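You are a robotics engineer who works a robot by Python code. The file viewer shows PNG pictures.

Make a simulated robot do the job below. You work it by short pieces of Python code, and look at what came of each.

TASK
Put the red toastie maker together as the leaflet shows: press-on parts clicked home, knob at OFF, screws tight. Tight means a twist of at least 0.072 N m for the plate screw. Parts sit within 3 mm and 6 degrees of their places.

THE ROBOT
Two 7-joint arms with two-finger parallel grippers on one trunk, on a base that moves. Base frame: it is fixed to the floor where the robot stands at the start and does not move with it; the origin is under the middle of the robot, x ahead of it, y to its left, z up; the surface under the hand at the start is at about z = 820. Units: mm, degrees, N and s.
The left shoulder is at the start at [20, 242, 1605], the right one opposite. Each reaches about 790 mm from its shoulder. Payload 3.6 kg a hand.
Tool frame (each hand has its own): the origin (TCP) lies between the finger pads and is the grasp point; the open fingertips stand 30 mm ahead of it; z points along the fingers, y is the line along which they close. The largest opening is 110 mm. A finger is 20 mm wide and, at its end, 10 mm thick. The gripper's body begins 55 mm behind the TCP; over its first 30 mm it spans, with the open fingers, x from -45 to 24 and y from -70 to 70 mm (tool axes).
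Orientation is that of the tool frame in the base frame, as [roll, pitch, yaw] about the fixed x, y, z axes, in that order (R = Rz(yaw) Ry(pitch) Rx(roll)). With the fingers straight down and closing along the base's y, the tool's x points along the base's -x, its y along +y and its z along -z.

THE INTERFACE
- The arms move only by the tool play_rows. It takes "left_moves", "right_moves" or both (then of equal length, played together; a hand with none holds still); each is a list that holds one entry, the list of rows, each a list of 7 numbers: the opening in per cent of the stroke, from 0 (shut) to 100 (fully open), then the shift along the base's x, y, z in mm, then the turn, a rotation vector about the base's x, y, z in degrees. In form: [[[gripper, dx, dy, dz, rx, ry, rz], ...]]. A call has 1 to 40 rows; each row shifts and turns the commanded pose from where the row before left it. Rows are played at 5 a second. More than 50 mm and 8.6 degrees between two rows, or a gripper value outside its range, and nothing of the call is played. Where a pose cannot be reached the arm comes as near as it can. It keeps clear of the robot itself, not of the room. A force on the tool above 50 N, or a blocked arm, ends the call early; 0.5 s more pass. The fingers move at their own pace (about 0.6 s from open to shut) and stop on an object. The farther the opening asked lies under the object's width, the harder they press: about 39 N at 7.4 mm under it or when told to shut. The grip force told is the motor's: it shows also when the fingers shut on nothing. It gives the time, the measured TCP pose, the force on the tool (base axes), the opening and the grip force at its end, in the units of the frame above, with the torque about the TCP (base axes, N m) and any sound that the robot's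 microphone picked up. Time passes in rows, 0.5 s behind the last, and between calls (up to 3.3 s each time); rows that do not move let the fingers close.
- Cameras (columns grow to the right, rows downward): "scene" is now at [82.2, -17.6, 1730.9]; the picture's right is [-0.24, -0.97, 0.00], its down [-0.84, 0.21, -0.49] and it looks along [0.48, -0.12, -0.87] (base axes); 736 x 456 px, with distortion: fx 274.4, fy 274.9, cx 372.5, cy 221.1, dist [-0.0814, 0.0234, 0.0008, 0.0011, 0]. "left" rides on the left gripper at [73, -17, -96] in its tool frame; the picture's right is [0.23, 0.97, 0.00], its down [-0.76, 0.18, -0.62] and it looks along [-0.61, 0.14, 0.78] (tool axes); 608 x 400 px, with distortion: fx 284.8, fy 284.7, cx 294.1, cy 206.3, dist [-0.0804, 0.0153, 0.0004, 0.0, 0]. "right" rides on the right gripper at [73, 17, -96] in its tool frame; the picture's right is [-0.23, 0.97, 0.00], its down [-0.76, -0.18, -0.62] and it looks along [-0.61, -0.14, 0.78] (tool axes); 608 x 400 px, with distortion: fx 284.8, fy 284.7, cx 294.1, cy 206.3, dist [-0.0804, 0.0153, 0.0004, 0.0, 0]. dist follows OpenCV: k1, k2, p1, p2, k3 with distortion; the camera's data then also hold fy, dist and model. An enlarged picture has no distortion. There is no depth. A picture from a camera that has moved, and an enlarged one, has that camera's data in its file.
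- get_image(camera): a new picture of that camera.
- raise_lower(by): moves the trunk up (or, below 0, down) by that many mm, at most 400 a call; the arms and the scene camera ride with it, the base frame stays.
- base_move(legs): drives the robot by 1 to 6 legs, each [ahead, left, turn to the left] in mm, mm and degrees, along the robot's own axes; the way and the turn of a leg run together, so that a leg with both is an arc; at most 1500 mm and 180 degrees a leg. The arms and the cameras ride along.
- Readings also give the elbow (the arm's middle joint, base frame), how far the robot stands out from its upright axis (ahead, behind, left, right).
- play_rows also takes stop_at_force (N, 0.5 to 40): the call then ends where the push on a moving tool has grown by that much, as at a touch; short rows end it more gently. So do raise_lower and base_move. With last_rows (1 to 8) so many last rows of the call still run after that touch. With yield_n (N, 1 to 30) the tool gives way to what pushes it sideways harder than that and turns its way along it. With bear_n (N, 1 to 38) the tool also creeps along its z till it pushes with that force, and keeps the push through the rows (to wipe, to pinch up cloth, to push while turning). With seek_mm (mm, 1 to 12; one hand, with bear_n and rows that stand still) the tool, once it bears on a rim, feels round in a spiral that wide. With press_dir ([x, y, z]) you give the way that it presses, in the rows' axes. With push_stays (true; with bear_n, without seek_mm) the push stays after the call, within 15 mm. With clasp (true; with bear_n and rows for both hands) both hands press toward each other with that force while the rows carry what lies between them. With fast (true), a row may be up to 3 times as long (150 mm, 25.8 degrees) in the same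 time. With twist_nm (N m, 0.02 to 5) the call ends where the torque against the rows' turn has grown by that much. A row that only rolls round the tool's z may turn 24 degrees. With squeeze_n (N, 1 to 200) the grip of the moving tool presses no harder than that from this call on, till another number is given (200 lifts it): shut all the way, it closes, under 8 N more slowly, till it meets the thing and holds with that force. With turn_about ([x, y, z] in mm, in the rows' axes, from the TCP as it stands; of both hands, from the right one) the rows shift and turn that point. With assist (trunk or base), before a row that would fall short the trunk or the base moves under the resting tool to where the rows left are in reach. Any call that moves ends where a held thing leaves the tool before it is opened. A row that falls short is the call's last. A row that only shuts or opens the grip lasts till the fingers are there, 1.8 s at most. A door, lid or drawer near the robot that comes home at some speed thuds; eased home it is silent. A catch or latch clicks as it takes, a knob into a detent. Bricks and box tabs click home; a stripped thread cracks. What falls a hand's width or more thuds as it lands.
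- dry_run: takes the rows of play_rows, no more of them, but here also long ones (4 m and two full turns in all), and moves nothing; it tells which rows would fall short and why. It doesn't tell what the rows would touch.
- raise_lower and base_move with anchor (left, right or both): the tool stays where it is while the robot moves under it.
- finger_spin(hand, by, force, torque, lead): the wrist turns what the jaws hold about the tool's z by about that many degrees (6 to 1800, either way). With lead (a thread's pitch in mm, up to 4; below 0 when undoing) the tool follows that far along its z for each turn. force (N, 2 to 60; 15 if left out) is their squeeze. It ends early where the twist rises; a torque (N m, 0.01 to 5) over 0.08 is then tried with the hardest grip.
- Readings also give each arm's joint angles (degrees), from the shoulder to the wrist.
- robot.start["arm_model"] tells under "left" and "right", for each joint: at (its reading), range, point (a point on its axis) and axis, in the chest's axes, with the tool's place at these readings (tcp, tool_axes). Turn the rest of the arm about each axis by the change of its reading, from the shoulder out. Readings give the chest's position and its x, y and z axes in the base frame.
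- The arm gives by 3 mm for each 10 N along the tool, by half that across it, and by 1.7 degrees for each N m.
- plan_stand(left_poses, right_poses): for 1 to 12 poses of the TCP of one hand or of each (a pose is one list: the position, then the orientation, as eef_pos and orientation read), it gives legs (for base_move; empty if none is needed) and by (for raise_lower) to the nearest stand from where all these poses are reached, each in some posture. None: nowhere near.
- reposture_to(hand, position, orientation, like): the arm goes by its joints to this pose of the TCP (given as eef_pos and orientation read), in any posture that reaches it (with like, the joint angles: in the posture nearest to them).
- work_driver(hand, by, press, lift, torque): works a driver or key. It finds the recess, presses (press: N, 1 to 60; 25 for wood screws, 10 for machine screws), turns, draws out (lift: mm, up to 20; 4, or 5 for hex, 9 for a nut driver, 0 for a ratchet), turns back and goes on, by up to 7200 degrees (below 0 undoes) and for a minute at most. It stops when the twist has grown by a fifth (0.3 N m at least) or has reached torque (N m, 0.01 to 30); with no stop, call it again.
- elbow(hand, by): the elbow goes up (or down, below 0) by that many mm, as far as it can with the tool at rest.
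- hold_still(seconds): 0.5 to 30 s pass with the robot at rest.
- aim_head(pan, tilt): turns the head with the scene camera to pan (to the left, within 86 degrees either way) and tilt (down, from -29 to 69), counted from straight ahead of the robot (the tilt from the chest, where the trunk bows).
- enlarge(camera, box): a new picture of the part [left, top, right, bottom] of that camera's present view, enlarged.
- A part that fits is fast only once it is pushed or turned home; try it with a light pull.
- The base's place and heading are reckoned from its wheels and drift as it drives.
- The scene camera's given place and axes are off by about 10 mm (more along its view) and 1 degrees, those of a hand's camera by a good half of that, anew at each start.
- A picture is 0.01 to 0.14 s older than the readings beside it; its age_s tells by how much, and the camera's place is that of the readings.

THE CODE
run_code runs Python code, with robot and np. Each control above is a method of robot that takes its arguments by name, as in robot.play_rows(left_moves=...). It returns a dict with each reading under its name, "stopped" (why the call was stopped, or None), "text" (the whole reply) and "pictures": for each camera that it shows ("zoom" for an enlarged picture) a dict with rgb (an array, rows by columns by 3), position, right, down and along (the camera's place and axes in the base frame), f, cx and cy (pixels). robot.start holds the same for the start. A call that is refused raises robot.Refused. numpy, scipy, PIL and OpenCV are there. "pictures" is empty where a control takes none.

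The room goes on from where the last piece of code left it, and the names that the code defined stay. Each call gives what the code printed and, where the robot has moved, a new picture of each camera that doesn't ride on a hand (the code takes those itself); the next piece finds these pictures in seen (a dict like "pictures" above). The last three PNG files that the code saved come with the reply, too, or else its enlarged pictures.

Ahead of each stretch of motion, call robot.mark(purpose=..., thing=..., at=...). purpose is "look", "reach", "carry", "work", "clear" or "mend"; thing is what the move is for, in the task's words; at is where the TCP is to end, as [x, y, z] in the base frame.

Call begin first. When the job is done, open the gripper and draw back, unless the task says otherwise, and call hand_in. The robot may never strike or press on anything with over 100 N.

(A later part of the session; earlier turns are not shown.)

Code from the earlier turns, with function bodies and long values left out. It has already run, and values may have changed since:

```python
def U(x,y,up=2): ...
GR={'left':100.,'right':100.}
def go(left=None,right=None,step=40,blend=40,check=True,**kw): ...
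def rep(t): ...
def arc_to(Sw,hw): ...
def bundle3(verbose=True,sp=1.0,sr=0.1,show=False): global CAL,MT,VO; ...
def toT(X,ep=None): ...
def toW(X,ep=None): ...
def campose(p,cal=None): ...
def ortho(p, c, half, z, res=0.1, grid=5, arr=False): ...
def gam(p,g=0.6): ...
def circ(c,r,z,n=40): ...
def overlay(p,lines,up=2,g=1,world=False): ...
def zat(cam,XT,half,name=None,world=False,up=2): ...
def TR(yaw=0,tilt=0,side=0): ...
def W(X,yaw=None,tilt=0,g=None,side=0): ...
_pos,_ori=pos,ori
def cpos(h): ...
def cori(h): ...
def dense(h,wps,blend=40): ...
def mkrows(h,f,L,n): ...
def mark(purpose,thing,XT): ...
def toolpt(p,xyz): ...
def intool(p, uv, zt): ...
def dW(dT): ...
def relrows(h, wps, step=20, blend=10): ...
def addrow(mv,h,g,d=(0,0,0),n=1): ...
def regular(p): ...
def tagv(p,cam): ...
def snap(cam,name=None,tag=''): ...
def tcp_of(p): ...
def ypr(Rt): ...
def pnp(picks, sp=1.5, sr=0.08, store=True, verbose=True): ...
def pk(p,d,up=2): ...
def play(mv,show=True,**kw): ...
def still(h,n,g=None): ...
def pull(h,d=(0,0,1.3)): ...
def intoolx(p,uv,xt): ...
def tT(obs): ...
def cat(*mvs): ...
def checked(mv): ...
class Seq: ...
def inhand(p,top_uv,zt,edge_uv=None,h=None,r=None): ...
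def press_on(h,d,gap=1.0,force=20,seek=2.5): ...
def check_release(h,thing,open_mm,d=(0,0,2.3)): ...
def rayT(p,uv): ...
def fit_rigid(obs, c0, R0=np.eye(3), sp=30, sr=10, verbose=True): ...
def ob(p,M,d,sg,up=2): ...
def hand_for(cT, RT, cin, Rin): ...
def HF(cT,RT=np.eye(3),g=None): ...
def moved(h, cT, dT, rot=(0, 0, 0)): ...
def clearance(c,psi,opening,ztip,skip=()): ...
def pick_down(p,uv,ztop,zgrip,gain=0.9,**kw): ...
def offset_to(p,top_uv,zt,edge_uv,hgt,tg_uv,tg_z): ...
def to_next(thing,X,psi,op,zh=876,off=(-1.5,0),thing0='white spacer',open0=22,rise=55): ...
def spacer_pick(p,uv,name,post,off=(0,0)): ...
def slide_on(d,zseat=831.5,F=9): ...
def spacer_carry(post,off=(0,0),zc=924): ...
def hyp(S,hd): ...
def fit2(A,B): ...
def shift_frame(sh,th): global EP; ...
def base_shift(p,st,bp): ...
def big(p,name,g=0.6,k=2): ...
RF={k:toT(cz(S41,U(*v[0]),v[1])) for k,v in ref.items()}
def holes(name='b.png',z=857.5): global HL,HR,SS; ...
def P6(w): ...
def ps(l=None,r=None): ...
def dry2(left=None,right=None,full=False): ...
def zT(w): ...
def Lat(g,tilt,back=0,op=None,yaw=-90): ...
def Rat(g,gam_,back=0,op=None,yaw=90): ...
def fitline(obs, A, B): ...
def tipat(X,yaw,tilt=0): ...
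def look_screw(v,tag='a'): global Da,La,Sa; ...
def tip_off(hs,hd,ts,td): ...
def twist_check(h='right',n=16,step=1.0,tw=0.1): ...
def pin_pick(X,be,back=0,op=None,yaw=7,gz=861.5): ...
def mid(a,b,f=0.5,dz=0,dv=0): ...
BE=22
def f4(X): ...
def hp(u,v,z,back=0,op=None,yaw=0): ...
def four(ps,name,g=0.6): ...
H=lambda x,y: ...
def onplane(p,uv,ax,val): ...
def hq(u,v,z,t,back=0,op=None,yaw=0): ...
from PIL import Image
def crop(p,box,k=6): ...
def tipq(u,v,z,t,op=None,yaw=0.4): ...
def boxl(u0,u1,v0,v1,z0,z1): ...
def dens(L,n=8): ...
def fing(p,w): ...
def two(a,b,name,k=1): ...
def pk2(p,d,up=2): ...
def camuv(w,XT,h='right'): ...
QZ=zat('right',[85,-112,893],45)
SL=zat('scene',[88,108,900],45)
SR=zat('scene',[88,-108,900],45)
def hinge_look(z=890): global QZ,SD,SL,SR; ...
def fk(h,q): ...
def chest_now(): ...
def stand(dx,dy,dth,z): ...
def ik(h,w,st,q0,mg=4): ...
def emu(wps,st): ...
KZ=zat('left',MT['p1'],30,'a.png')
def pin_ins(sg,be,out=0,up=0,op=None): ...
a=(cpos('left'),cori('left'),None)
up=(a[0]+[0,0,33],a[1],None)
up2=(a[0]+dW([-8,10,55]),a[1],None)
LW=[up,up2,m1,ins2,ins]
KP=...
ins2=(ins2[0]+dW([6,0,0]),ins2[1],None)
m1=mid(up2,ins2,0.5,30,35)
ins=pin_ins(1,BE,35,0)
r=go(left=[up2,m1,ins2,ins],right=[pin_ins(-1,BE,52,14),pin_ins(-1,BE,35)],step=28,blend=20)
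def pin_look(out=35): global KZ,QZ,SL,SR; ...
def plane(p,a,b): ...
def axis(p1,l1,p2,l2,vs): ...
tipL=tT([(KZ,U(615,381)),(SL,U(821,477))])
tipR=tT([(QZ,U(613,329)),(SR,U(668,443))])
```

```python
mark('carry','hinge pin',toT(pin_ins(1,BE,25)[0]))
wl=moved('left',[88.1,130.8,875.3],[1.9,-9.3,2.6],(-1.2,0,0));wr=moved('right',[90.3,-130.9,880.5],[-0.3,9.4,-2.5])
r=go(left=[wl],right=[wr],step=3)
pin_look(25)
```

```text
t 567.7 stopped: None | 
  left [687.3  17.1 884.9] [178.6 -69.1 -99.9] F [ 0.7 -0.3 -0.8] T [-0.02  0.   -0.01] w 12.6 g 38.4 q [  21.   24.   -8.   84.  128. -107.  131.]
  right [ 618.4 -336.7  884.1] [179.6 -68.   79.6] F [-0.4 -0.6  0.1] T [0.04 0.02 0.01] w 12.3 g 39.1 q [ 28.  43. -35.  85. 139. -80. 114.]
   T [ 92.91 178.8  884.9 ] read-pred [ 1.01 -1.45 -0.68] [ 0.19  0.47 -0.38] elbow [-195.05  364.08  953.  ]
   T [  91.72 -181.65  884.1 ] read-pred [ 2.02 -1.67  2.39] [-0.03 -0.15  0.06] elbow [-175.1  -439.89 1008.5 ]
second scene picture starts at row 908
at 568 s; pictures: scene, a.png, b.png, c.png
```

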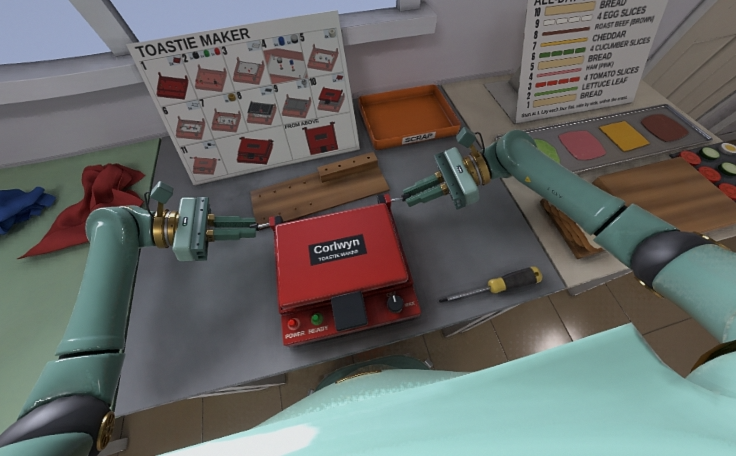

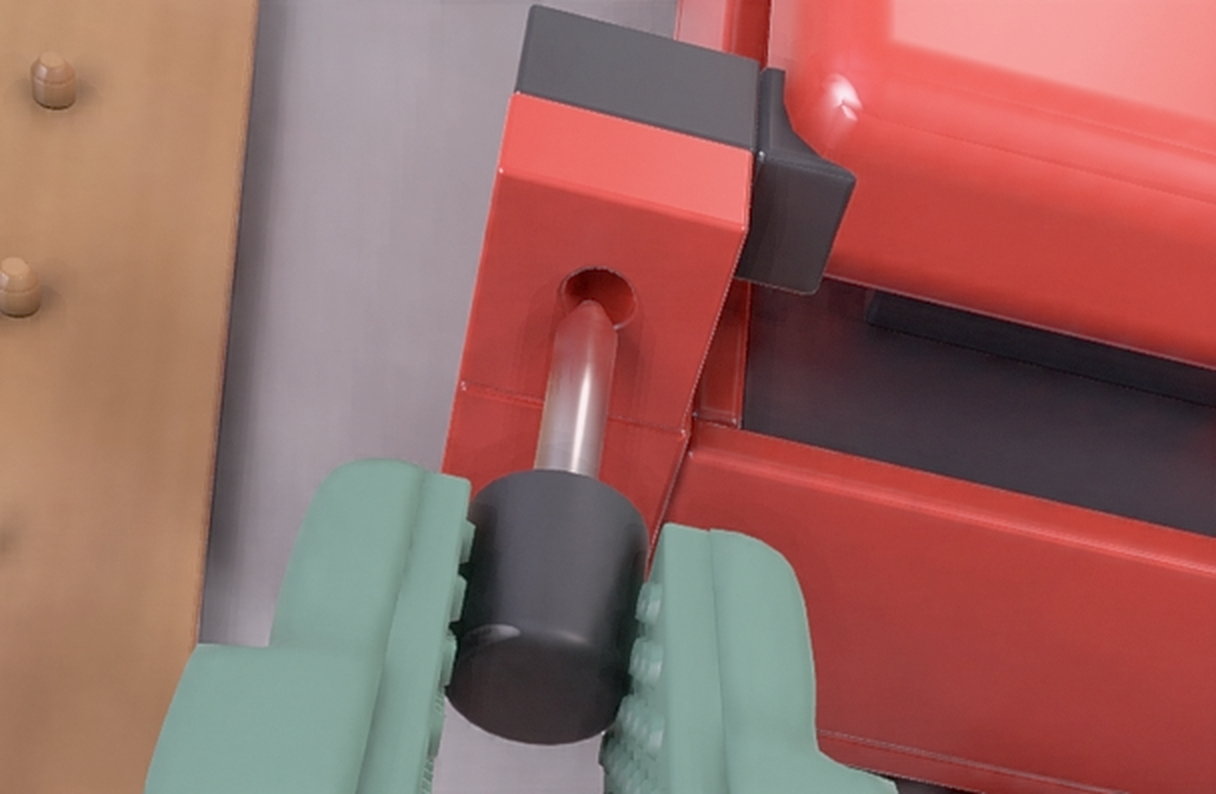

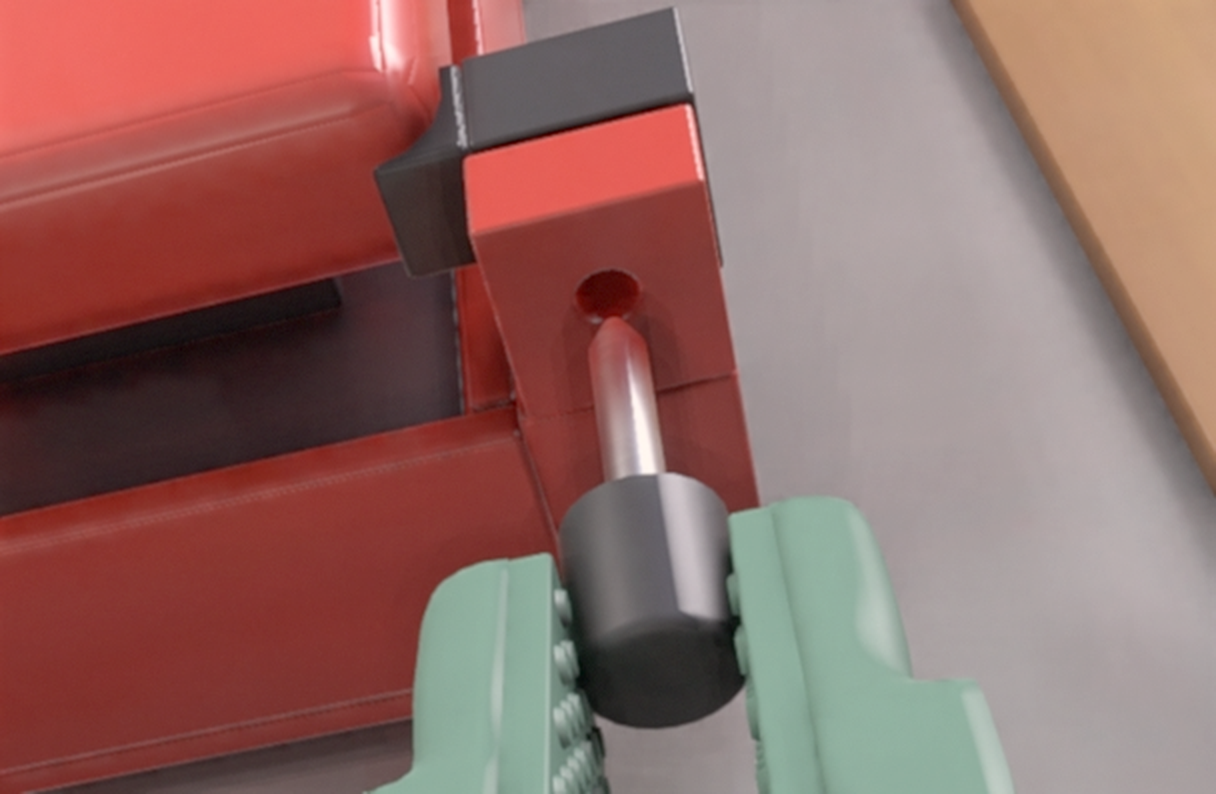

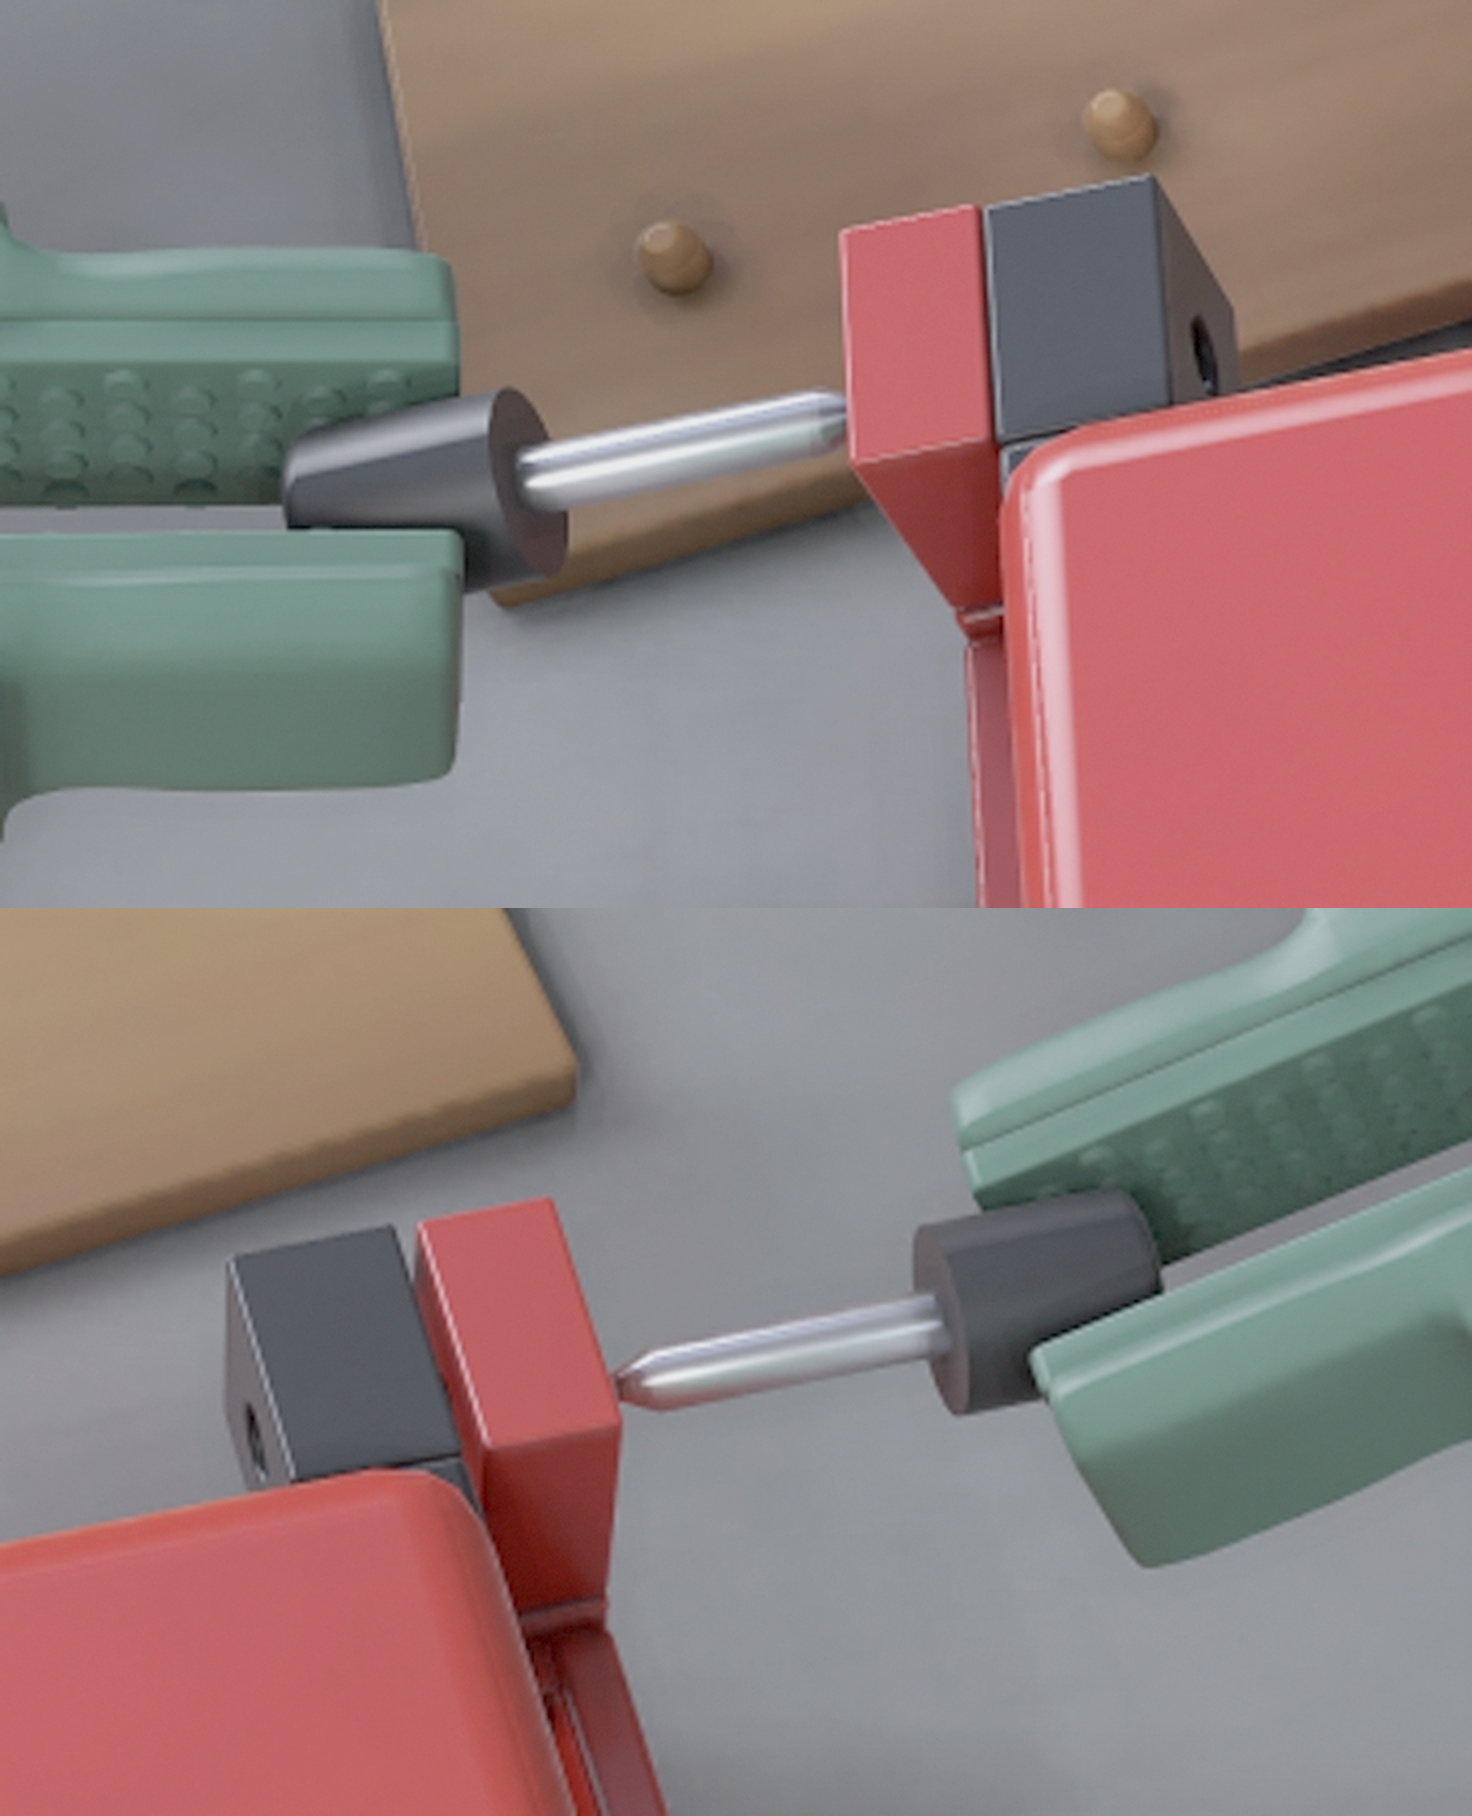

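```python
pnp(pk2(KZ,{'LBi':(512,93),'LFi':(753,151),'LBo':(497,168),'LFo':(748,229),'LBl':(460,383),'LFl':(685,432),'LH':(599,300)}),sp=3,sr=0.15)
pnp(pk2(QZ,{'RFi':(463,156),'RBi':(691,102),'RFo':(471,236),'RBo':(704,179),'RFl':(523,417),'RBl':(735,371),'RH':(609,296)}),sp=3,sr=0.15)
pnp(pk2(SL,{'LBo':(839,232),'LBi':(977,205),'LFo':(852,461),'LFi':(992,436)})+pk2(SR,{'RBi':(416,314),'RBo':(552,289),'RFi':(483,542),'RFo':(622,514)}))
print(axis(KZ,[(584,345),(568,465)],SL,[(812,423),(548,475)],[121,145]),onplane(SL,U(533,478),0,90.6))
print(axis(QZ,[(619,352),(634,470)],SR,[(665,471),(928,418)],[-122,-146]),onplane(SR,U(940,415),0,90))
print(tT([(QZ,U(613,318)),(SR,U(615,481))]))
```

```text
pnp [-0.04 -0.1  -0.03 -1.54  2.28  0.49] res [ 0.5 -1.4  0.3 -0.6  0.9  0.9  0.1  0.5 -0.4 -0.3 -2.4  0.1 -0.2  0.4]
pnp [-0.05 -0.05  0.01 -1.96 -2.64  0.68] res [ 0.3 -0.1 -1.2 -0.2 -0.4 -1.4 -0.4 -0.   3.5  0.2  1.1  0.4 -0.6  0.8]
pnp [-0.02  0.01  0.02 -1.26 -0.12  0.91] res [-0.4 -0.6  0.5 -0.7 -0.6  1.7  0.3  1.  -0.4 -0.5 -0.1 -0.8  0.2  0.3  0.5  0.3]
[[ 90.73 121.   878.07]
 [ 90.75 145.   878.02]] [ 90.6  144.99 878.24]
[[  90.21 -122.    876.57]
 [  90.03 -146.    877.06]] [  90.   -146.48  877.19]
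(array([  90.12, -122.24,  877.58]), array([0.05, 0.5 ]))
at 568 s; pictures: none, as the robot has not moved
```

```python
mark('work','hinge pins',toT(pin_ins(1,BE,0)[0]))
def sh(h,d): return (cpos(h)+dW(d),cori(h),None)
r=go(left=[sh('left',[-0.6,-2,0]),sh('left',[-0.6,-19.5,0])],right=[sh('right',[-0.1,2.2,0.8]),sh('right',[-0.1,20.8,0.8])],step=2.5,blend=1,stop_at_force=6)
pin_look(10)
```

```text
t 569.3 stopped: stopped in row 6 (right hand): the force on the tool changed by as much as was asked; the commanded pose now lies on the row's line, as far along as the tool got | 
  left [685.6  13.8 885.7] [ 178.7  -69.1 -100. ] F [ 1.1  0.8 -0.5] T [0.   0.02 0.  ] w 12.6 g 39.3 q [  21.   24.   -8.   84.  128. -107.  131.]
  right [ 619.4 -332.3  884.4] [179.6 -68.1  79.6] F [-1.6  0.   1.1] T [ 0.02 -0.01  0.05] w 12.3 g 39.0 q [ 28.  43. -35.  85. 139. -80. 114.]
   T [ 91.86 175.24 885.7 ] read-pred [ 0.56 14.49  0.12] [ 0.18  0.44 -0.38] elbow [-194.37  364.82  951.2 ]
   T [  91.88 -177.14  884.4 ] read-pred [  2.28 -17.96   1.89] [ 0.07 -0.17  0.06] elbow [-179.02 -436.98 1010.  ]
second scene picture starts at row 908
at 569 s; pictures: scene, a.png, b.png, c.png
```

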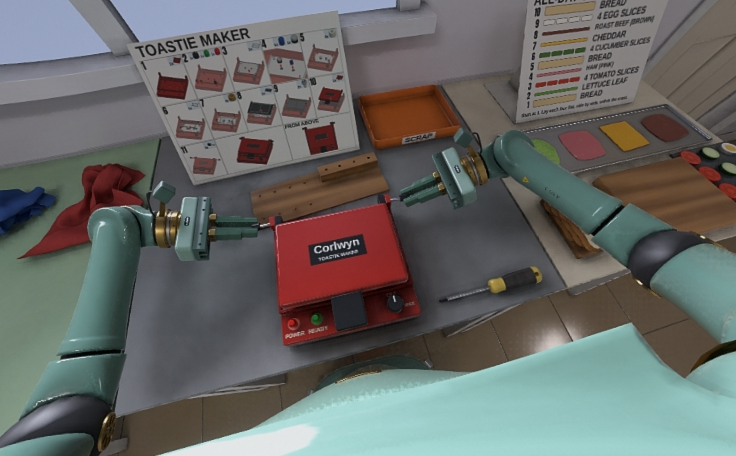

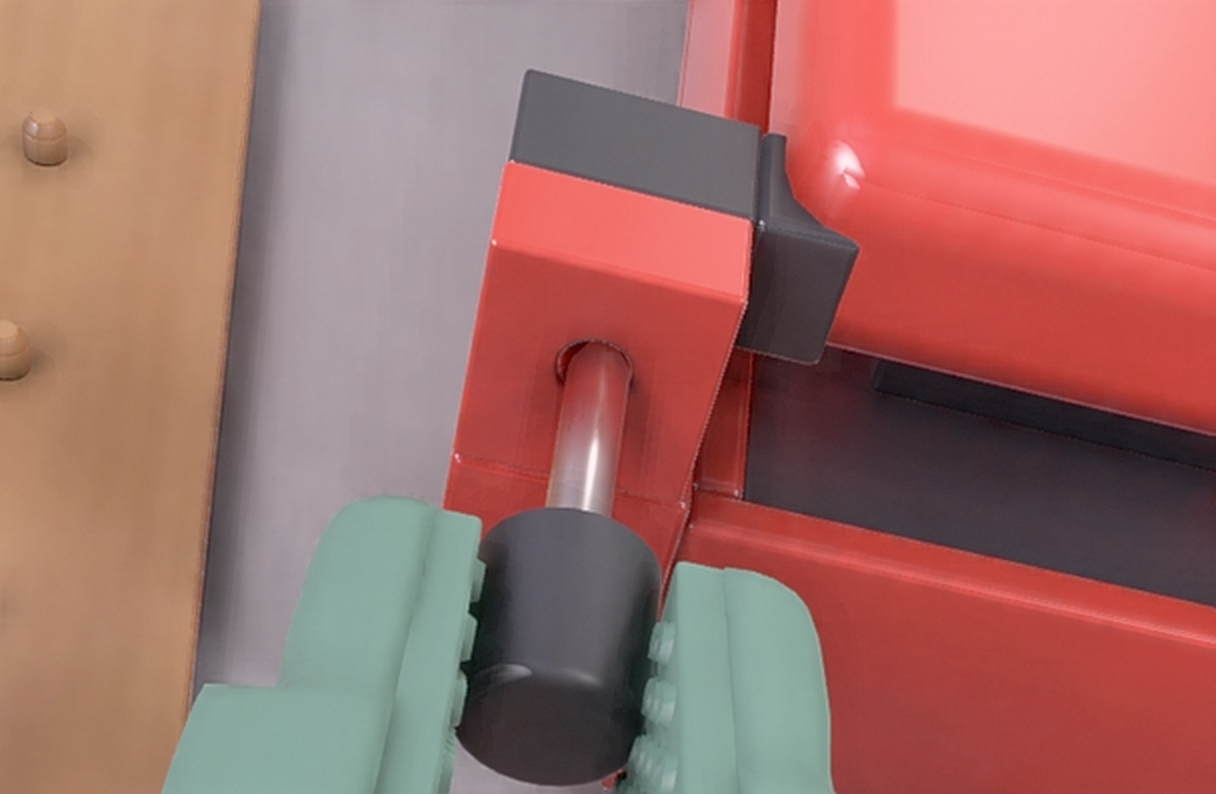

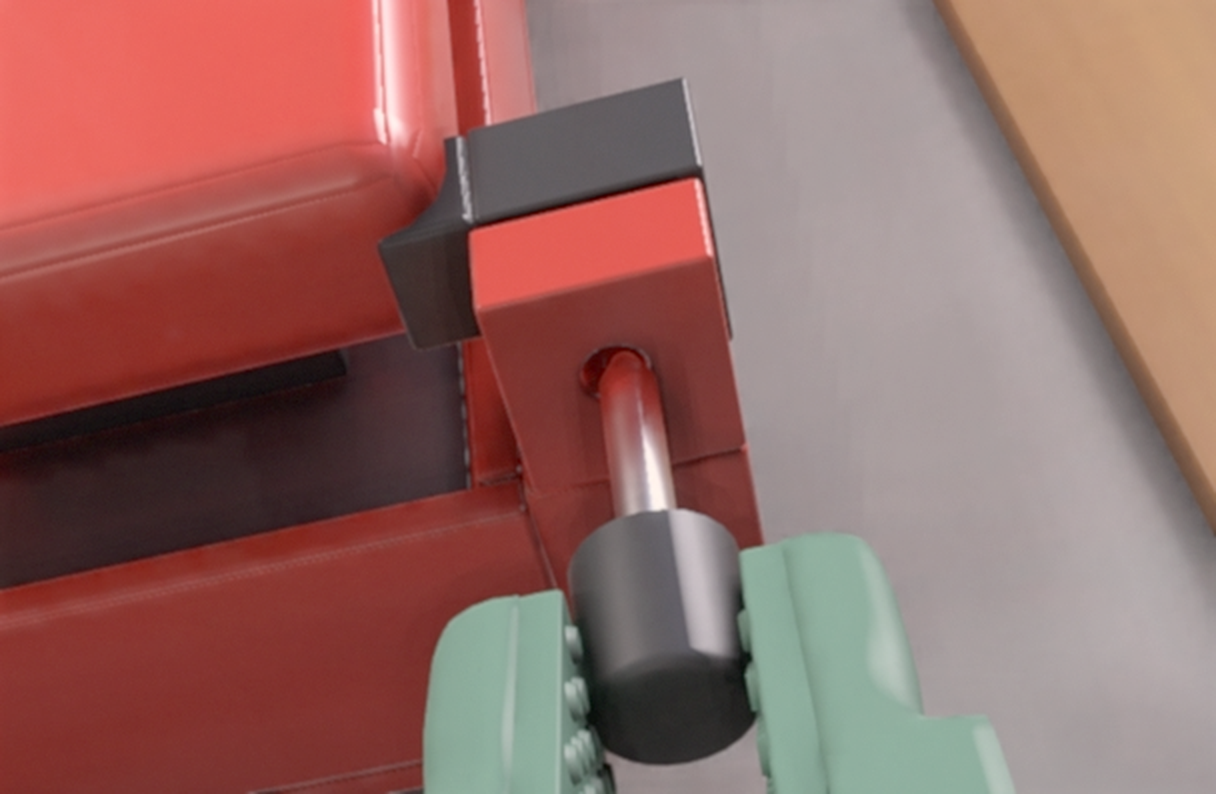

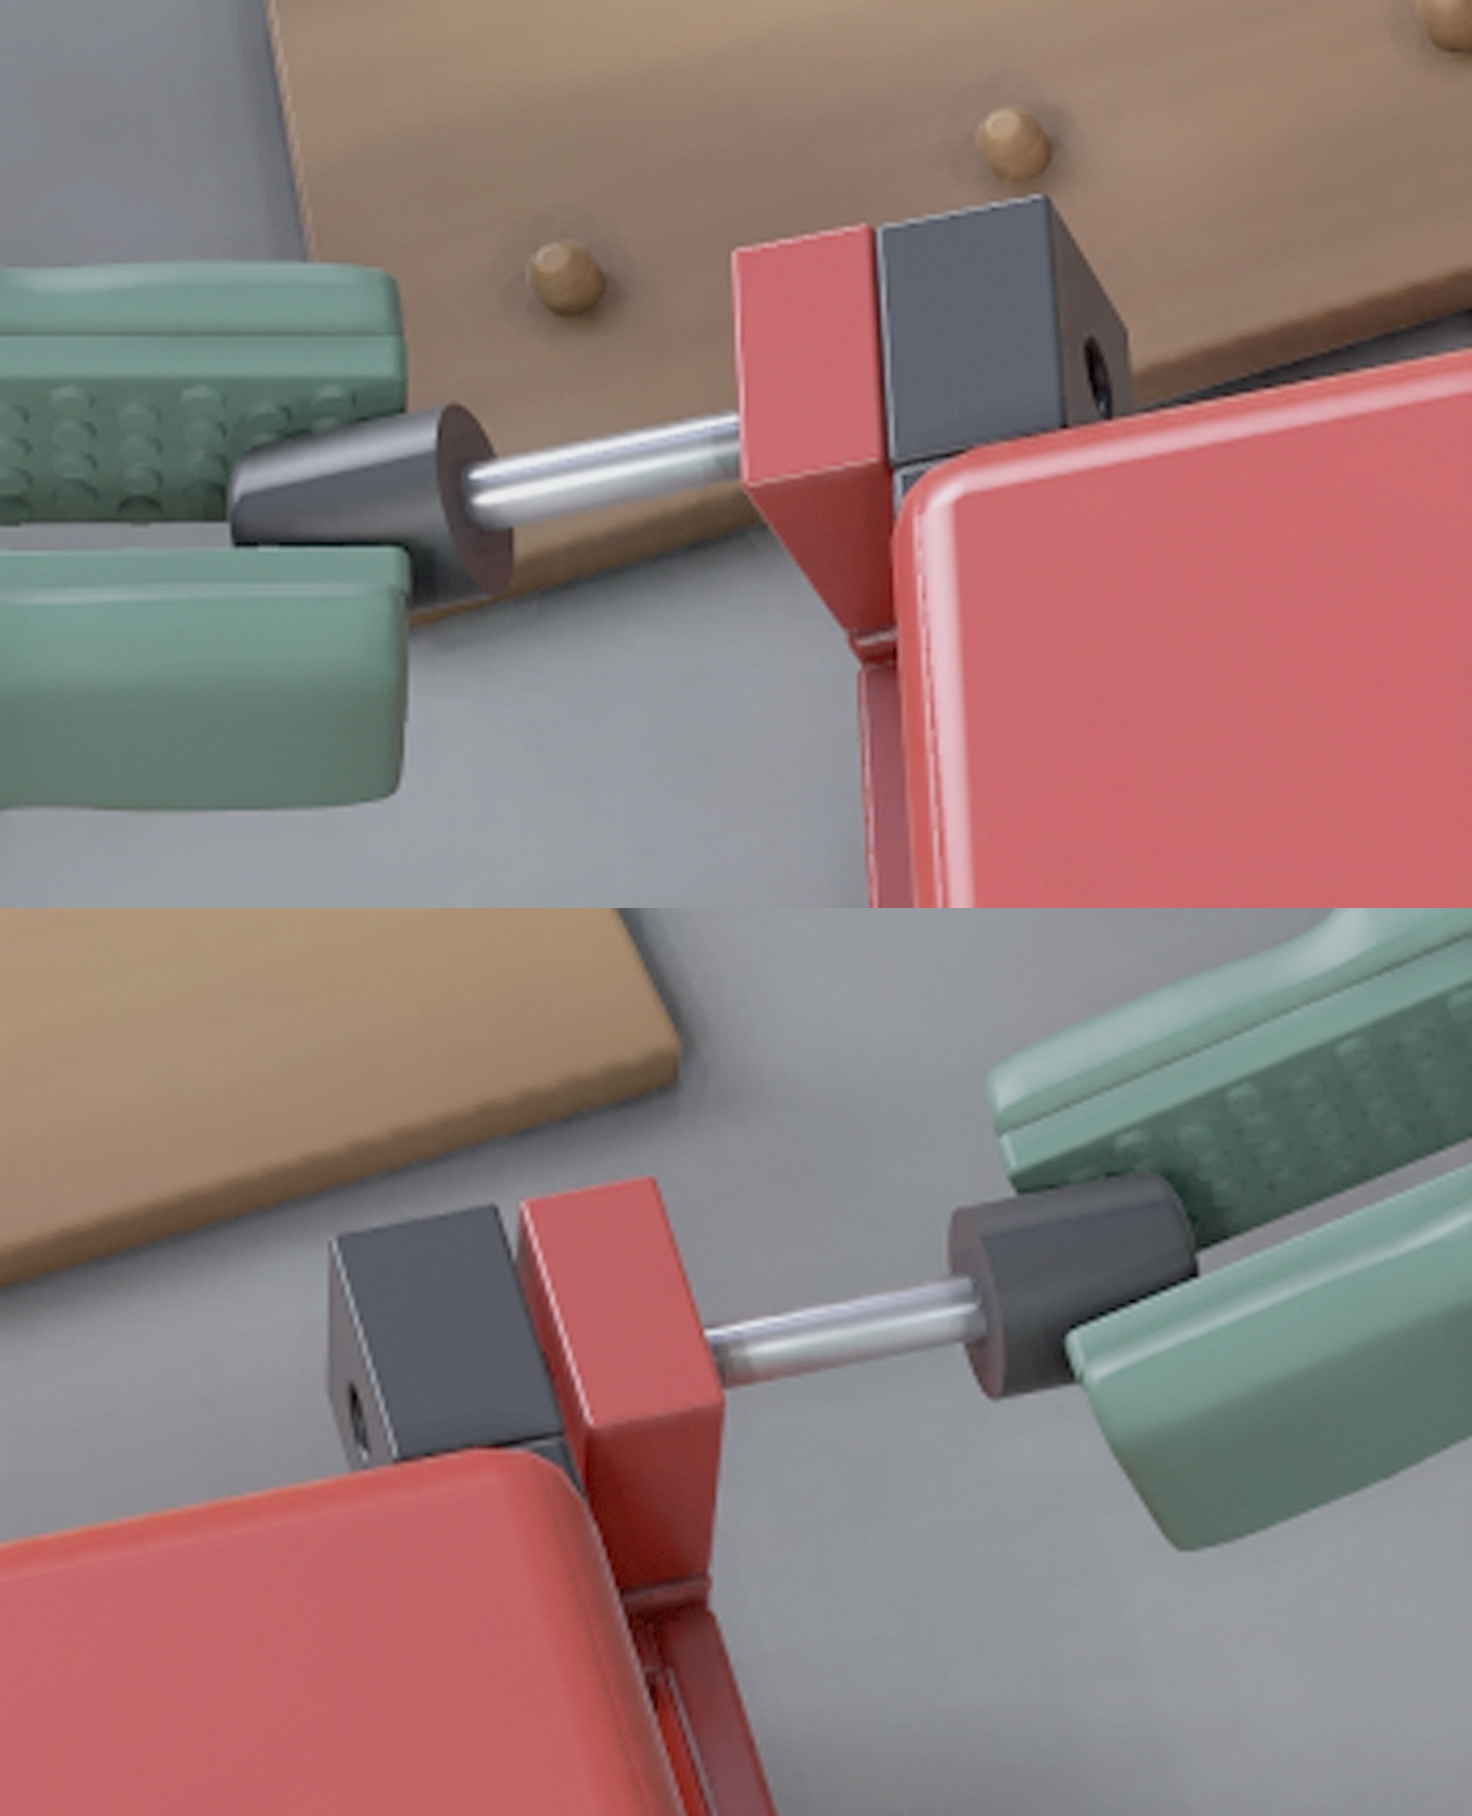

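```python
pnp(pk2(KZ,{'LBi':(507,161),'LFi':(752,220),'LBo':(491,242),'LFo':(747,301),'LBl':(454,456),'LFl':(684,505),'LH':(595,372)}),sp=3,sr=0.15)
pnp(pk2(QZ,{'RFi':(469,231),'RBi':(701,177),'RFo':(477,312),'RBo':(715,256),'RFl':(530,494),'RBl':(745,447),'RH':(615,372)}),sp=3,sr=0.15)
pnp(pk2(SL,{'LBo':(731,252),'LBi':(869,225),'LFo':(744,484),'LFi':(885,457)})+pk2(SR,{'RBi':(518,294),'RBo':(654,269),'RFi':(585,522),'RFo':(724,494)}))
print(axis(KZ,[(594,395),(581,500)],SL,[(730,445),(495,494)],[121,141]),onplane(SL,U(480,497),0,90))
print(axis(QZ,[(631,395),(644,505)],SR,[(725,448),(962,400)],[-121,-142]),onplane(SR,U(975,398),0,91))
print(onplane(SL,U(1014,131),2,829.8),RF['peg5'])
```

```text
pnp [-0.05 -0.09 -0.04 -1.17  1.73  0.83] res [-0.  -0.7  0.6 -0.2  0.4  0.1  0.1  0.9 -0.1 -0.6 -2.1 -0.1  0.1  0.8]
pnp [-0.03 -0.07 -0.   -1.56 -1.98  1.56] res [-0.  -0.3 -1.3 -0.3 -0.8 -0.7 -1.   0.2  3.  -0.4  1.1  0.6  0.5  1.3]
pnp [-0.02  0.01  0.02 -1.04 -0.18  0.65] res [-0.3 -0.6  0.7 -0.7 -0.6  1.4  0.3  1.  -0.5 -0.5 -0.1 -0.8  0.2  0.3  0.5  0.3]
[[ 89.93 121.   878.59]
 [ 89.8  141.   878.35]] [ 90.   141.13 878.06]
[[  90.98 -121.    876.84]
 [  90.71 -142.    877.48]] [  91.   -141.83  876.95]
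[145.22 115.06 829.8 ] [146.09 113.88 829.8 ]
at 569 s; pictures: none, as the robot has not moved
```

```python
r=go(left=[sh('left',[0,-1,-0.2]),sh('left',[0,-15.5,-0.2])],right=[sh('right',[-1.1,0.6,0.6]),sh('right',[-1.1,16.2,0.6])],step=2,blend=0.5,stop_at_force=7)
pin_look(10)
```

```text
t 572.2 stopped: None | 
  left [683.1  -1.2 885.7] [178.5 -69.1 -99.9] F [-0.7  1.2 -1.7] T [ 0.08 -0.03  0.  ] w 12.6 g 39.1 q [  21.   22.   -9.   85.  126. -105.  132.]
  right [ 621.7 -316.   884.6] [179.6 -68.1  79.4] F [ 0.6 -0.1 -0.5] T [-0.01 -0.02 -0.11] w 12.3 g 39.0 q [ 28.  42. -36.  87. 136. -77. 115.]
   T [ 92.22 160.03 885.7 ] read-pred [0.36 0.3  0.2 ] [ 0.01  0.07 -0.09] elbow [-196.1   357.37  949.5 ]
   T [  91.07 -160.7   884.6 ] read-pred [ 0.3   0.24 -0.4 ] [-0.  -0.  -0.2] elbow [-180.68 -433.63 1007.2 ]
second scene picture starts at row 908
at 572 s; pictures: scene, a.png, b.png, c.png
```

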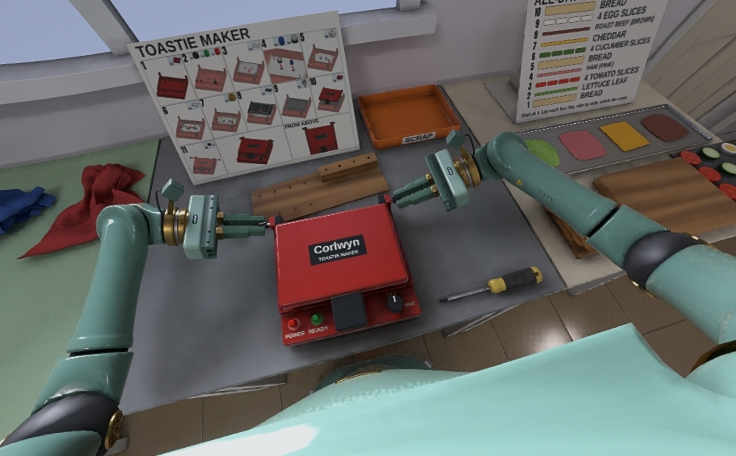

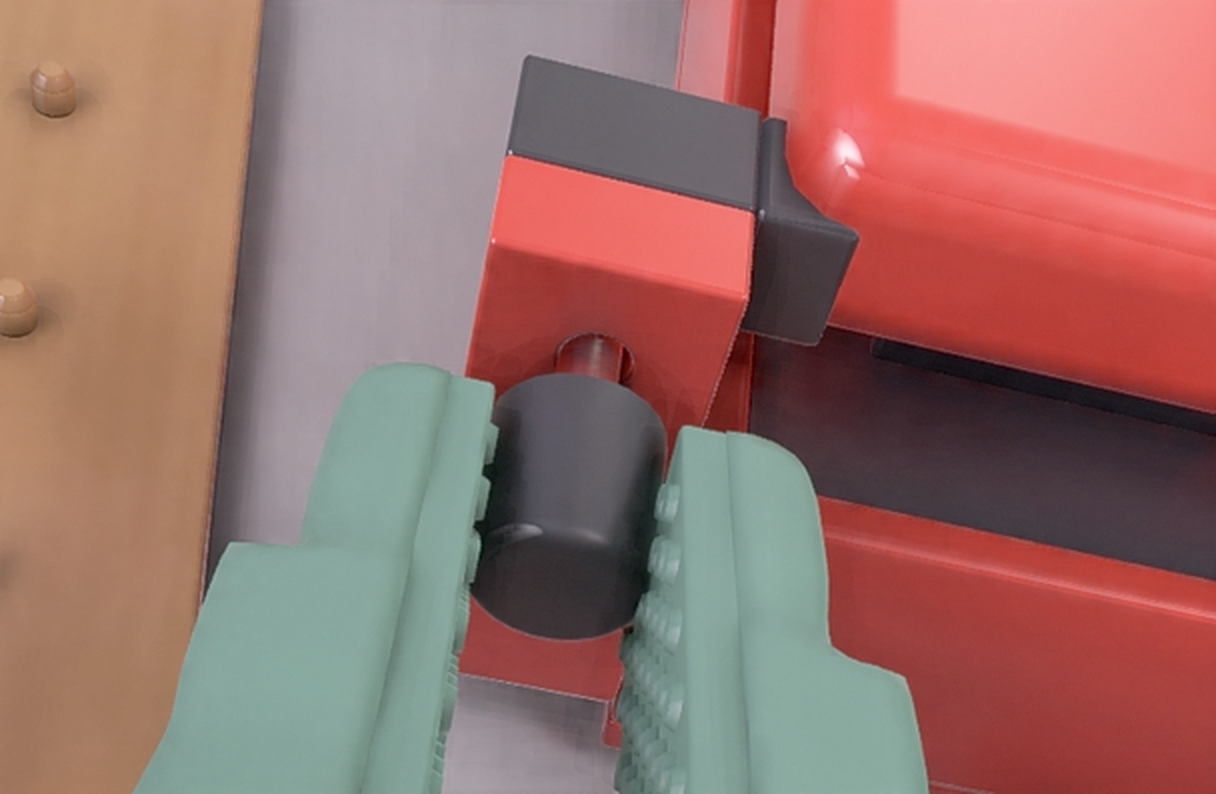

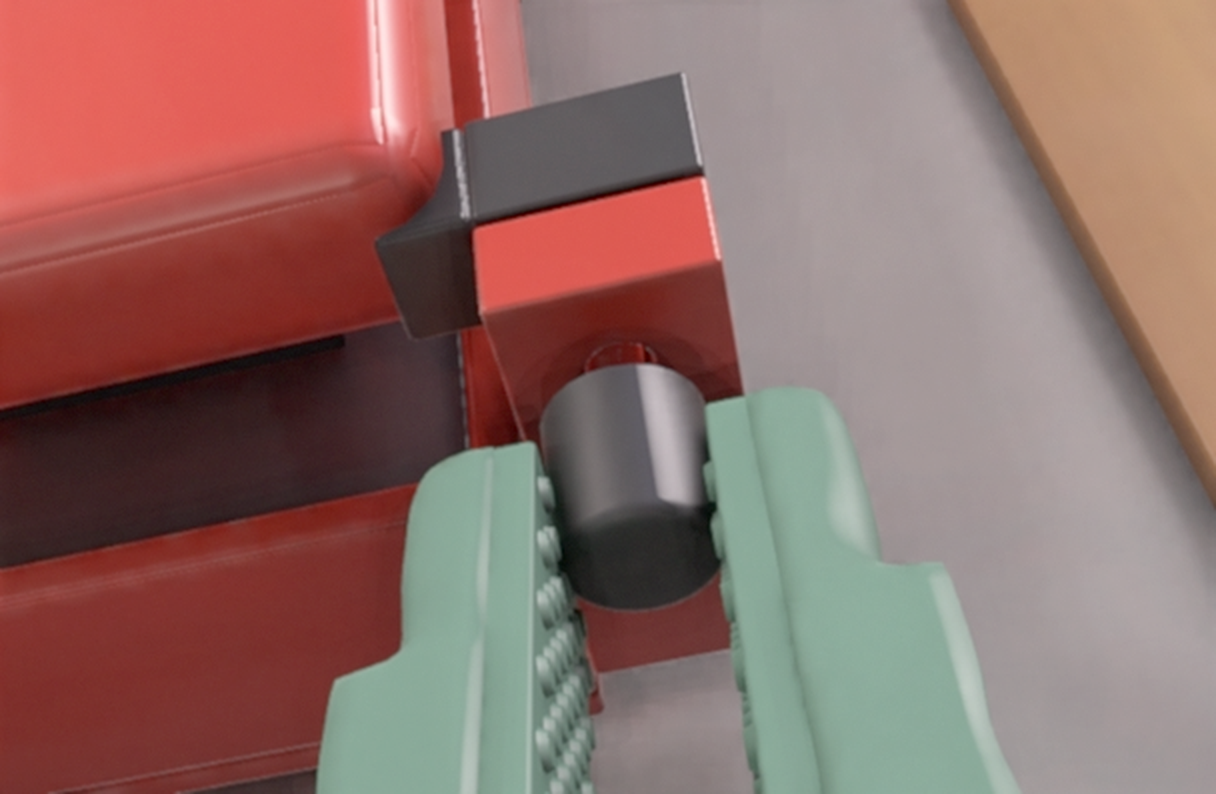

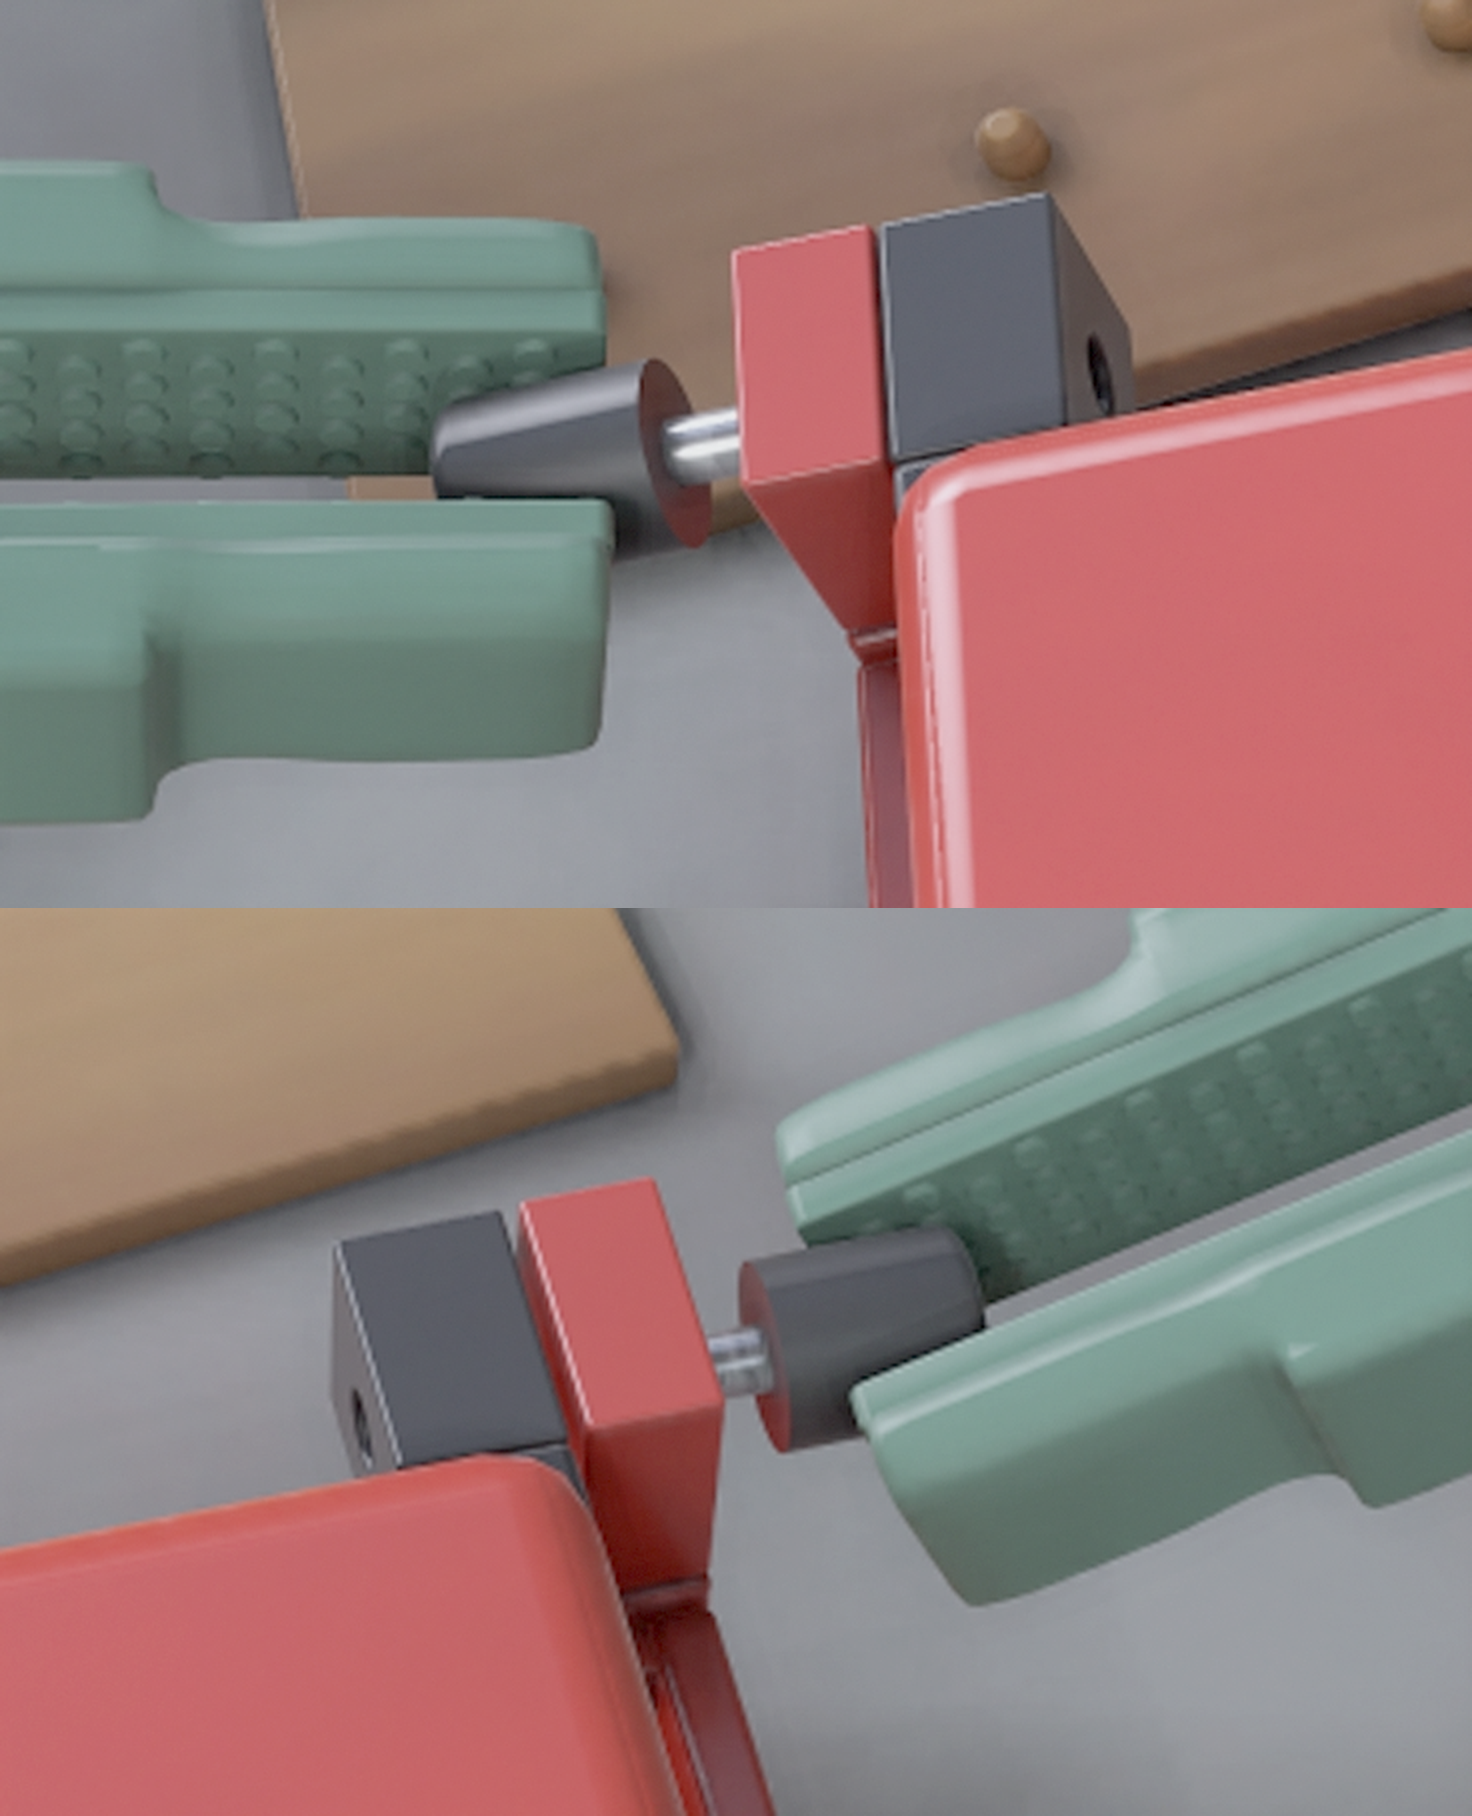

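```python
P0={h:toT(_pos(h)) for h in GR}
r=go(left=[sh('left',[0,-5.8,-0.3]),sh('left',[0,-13,-1.5])],right=[sh('right',[0,5.8,0]),sh('right',[0,13,-1.2])],step=1.2,blend=0.5,stop_at_force=27)
print({h:toT(_pos(h))-P0[h] for h in GR},r.get('heard'))
pin_look(6)
```

```text
t 575.6 stopped: None | 
  left [680.8  -6.9 885.6] [ 179.4  -68.6 -100. ] F [ 3.8 13.6  3.9] T [ 0.08 -0.05  0.  ] w 12.6 g 38.8 q [  20.   22.  -10.   86.  124. -104.  132.]
  right [ 622.7 -310.3  884.9] [-179.8  -67.8   78.9] F [ -4.7 -14.9   3.7] T [ 0.04 -0.02  0.05] w 12.3 g 39.1 q [ 29.  41. -37.  87. 135. -76. 116.]
   T [ 91.03 154.   885.6 ] read-pred [-0.82  7.27  1.6 ] [ 0.45 -0.34  0.65] elbow [-199.45  350.41  946.5 ]
   T [  90.98 -154.91  884.9 ] read-pred [ 0.21 -6.97  1.1 ] [-0.25  0.28 -0.14] elbow [-177.93 -431.47 1005.7 ]
{'left': array([-1.19, -6.03, -0.1 ]), 'right': array([-0.09,  5.79,  0.3 ])} None
second scene picture starts at row 908
at 576 s; pictures: scene, a.png, b.png, c.png
```

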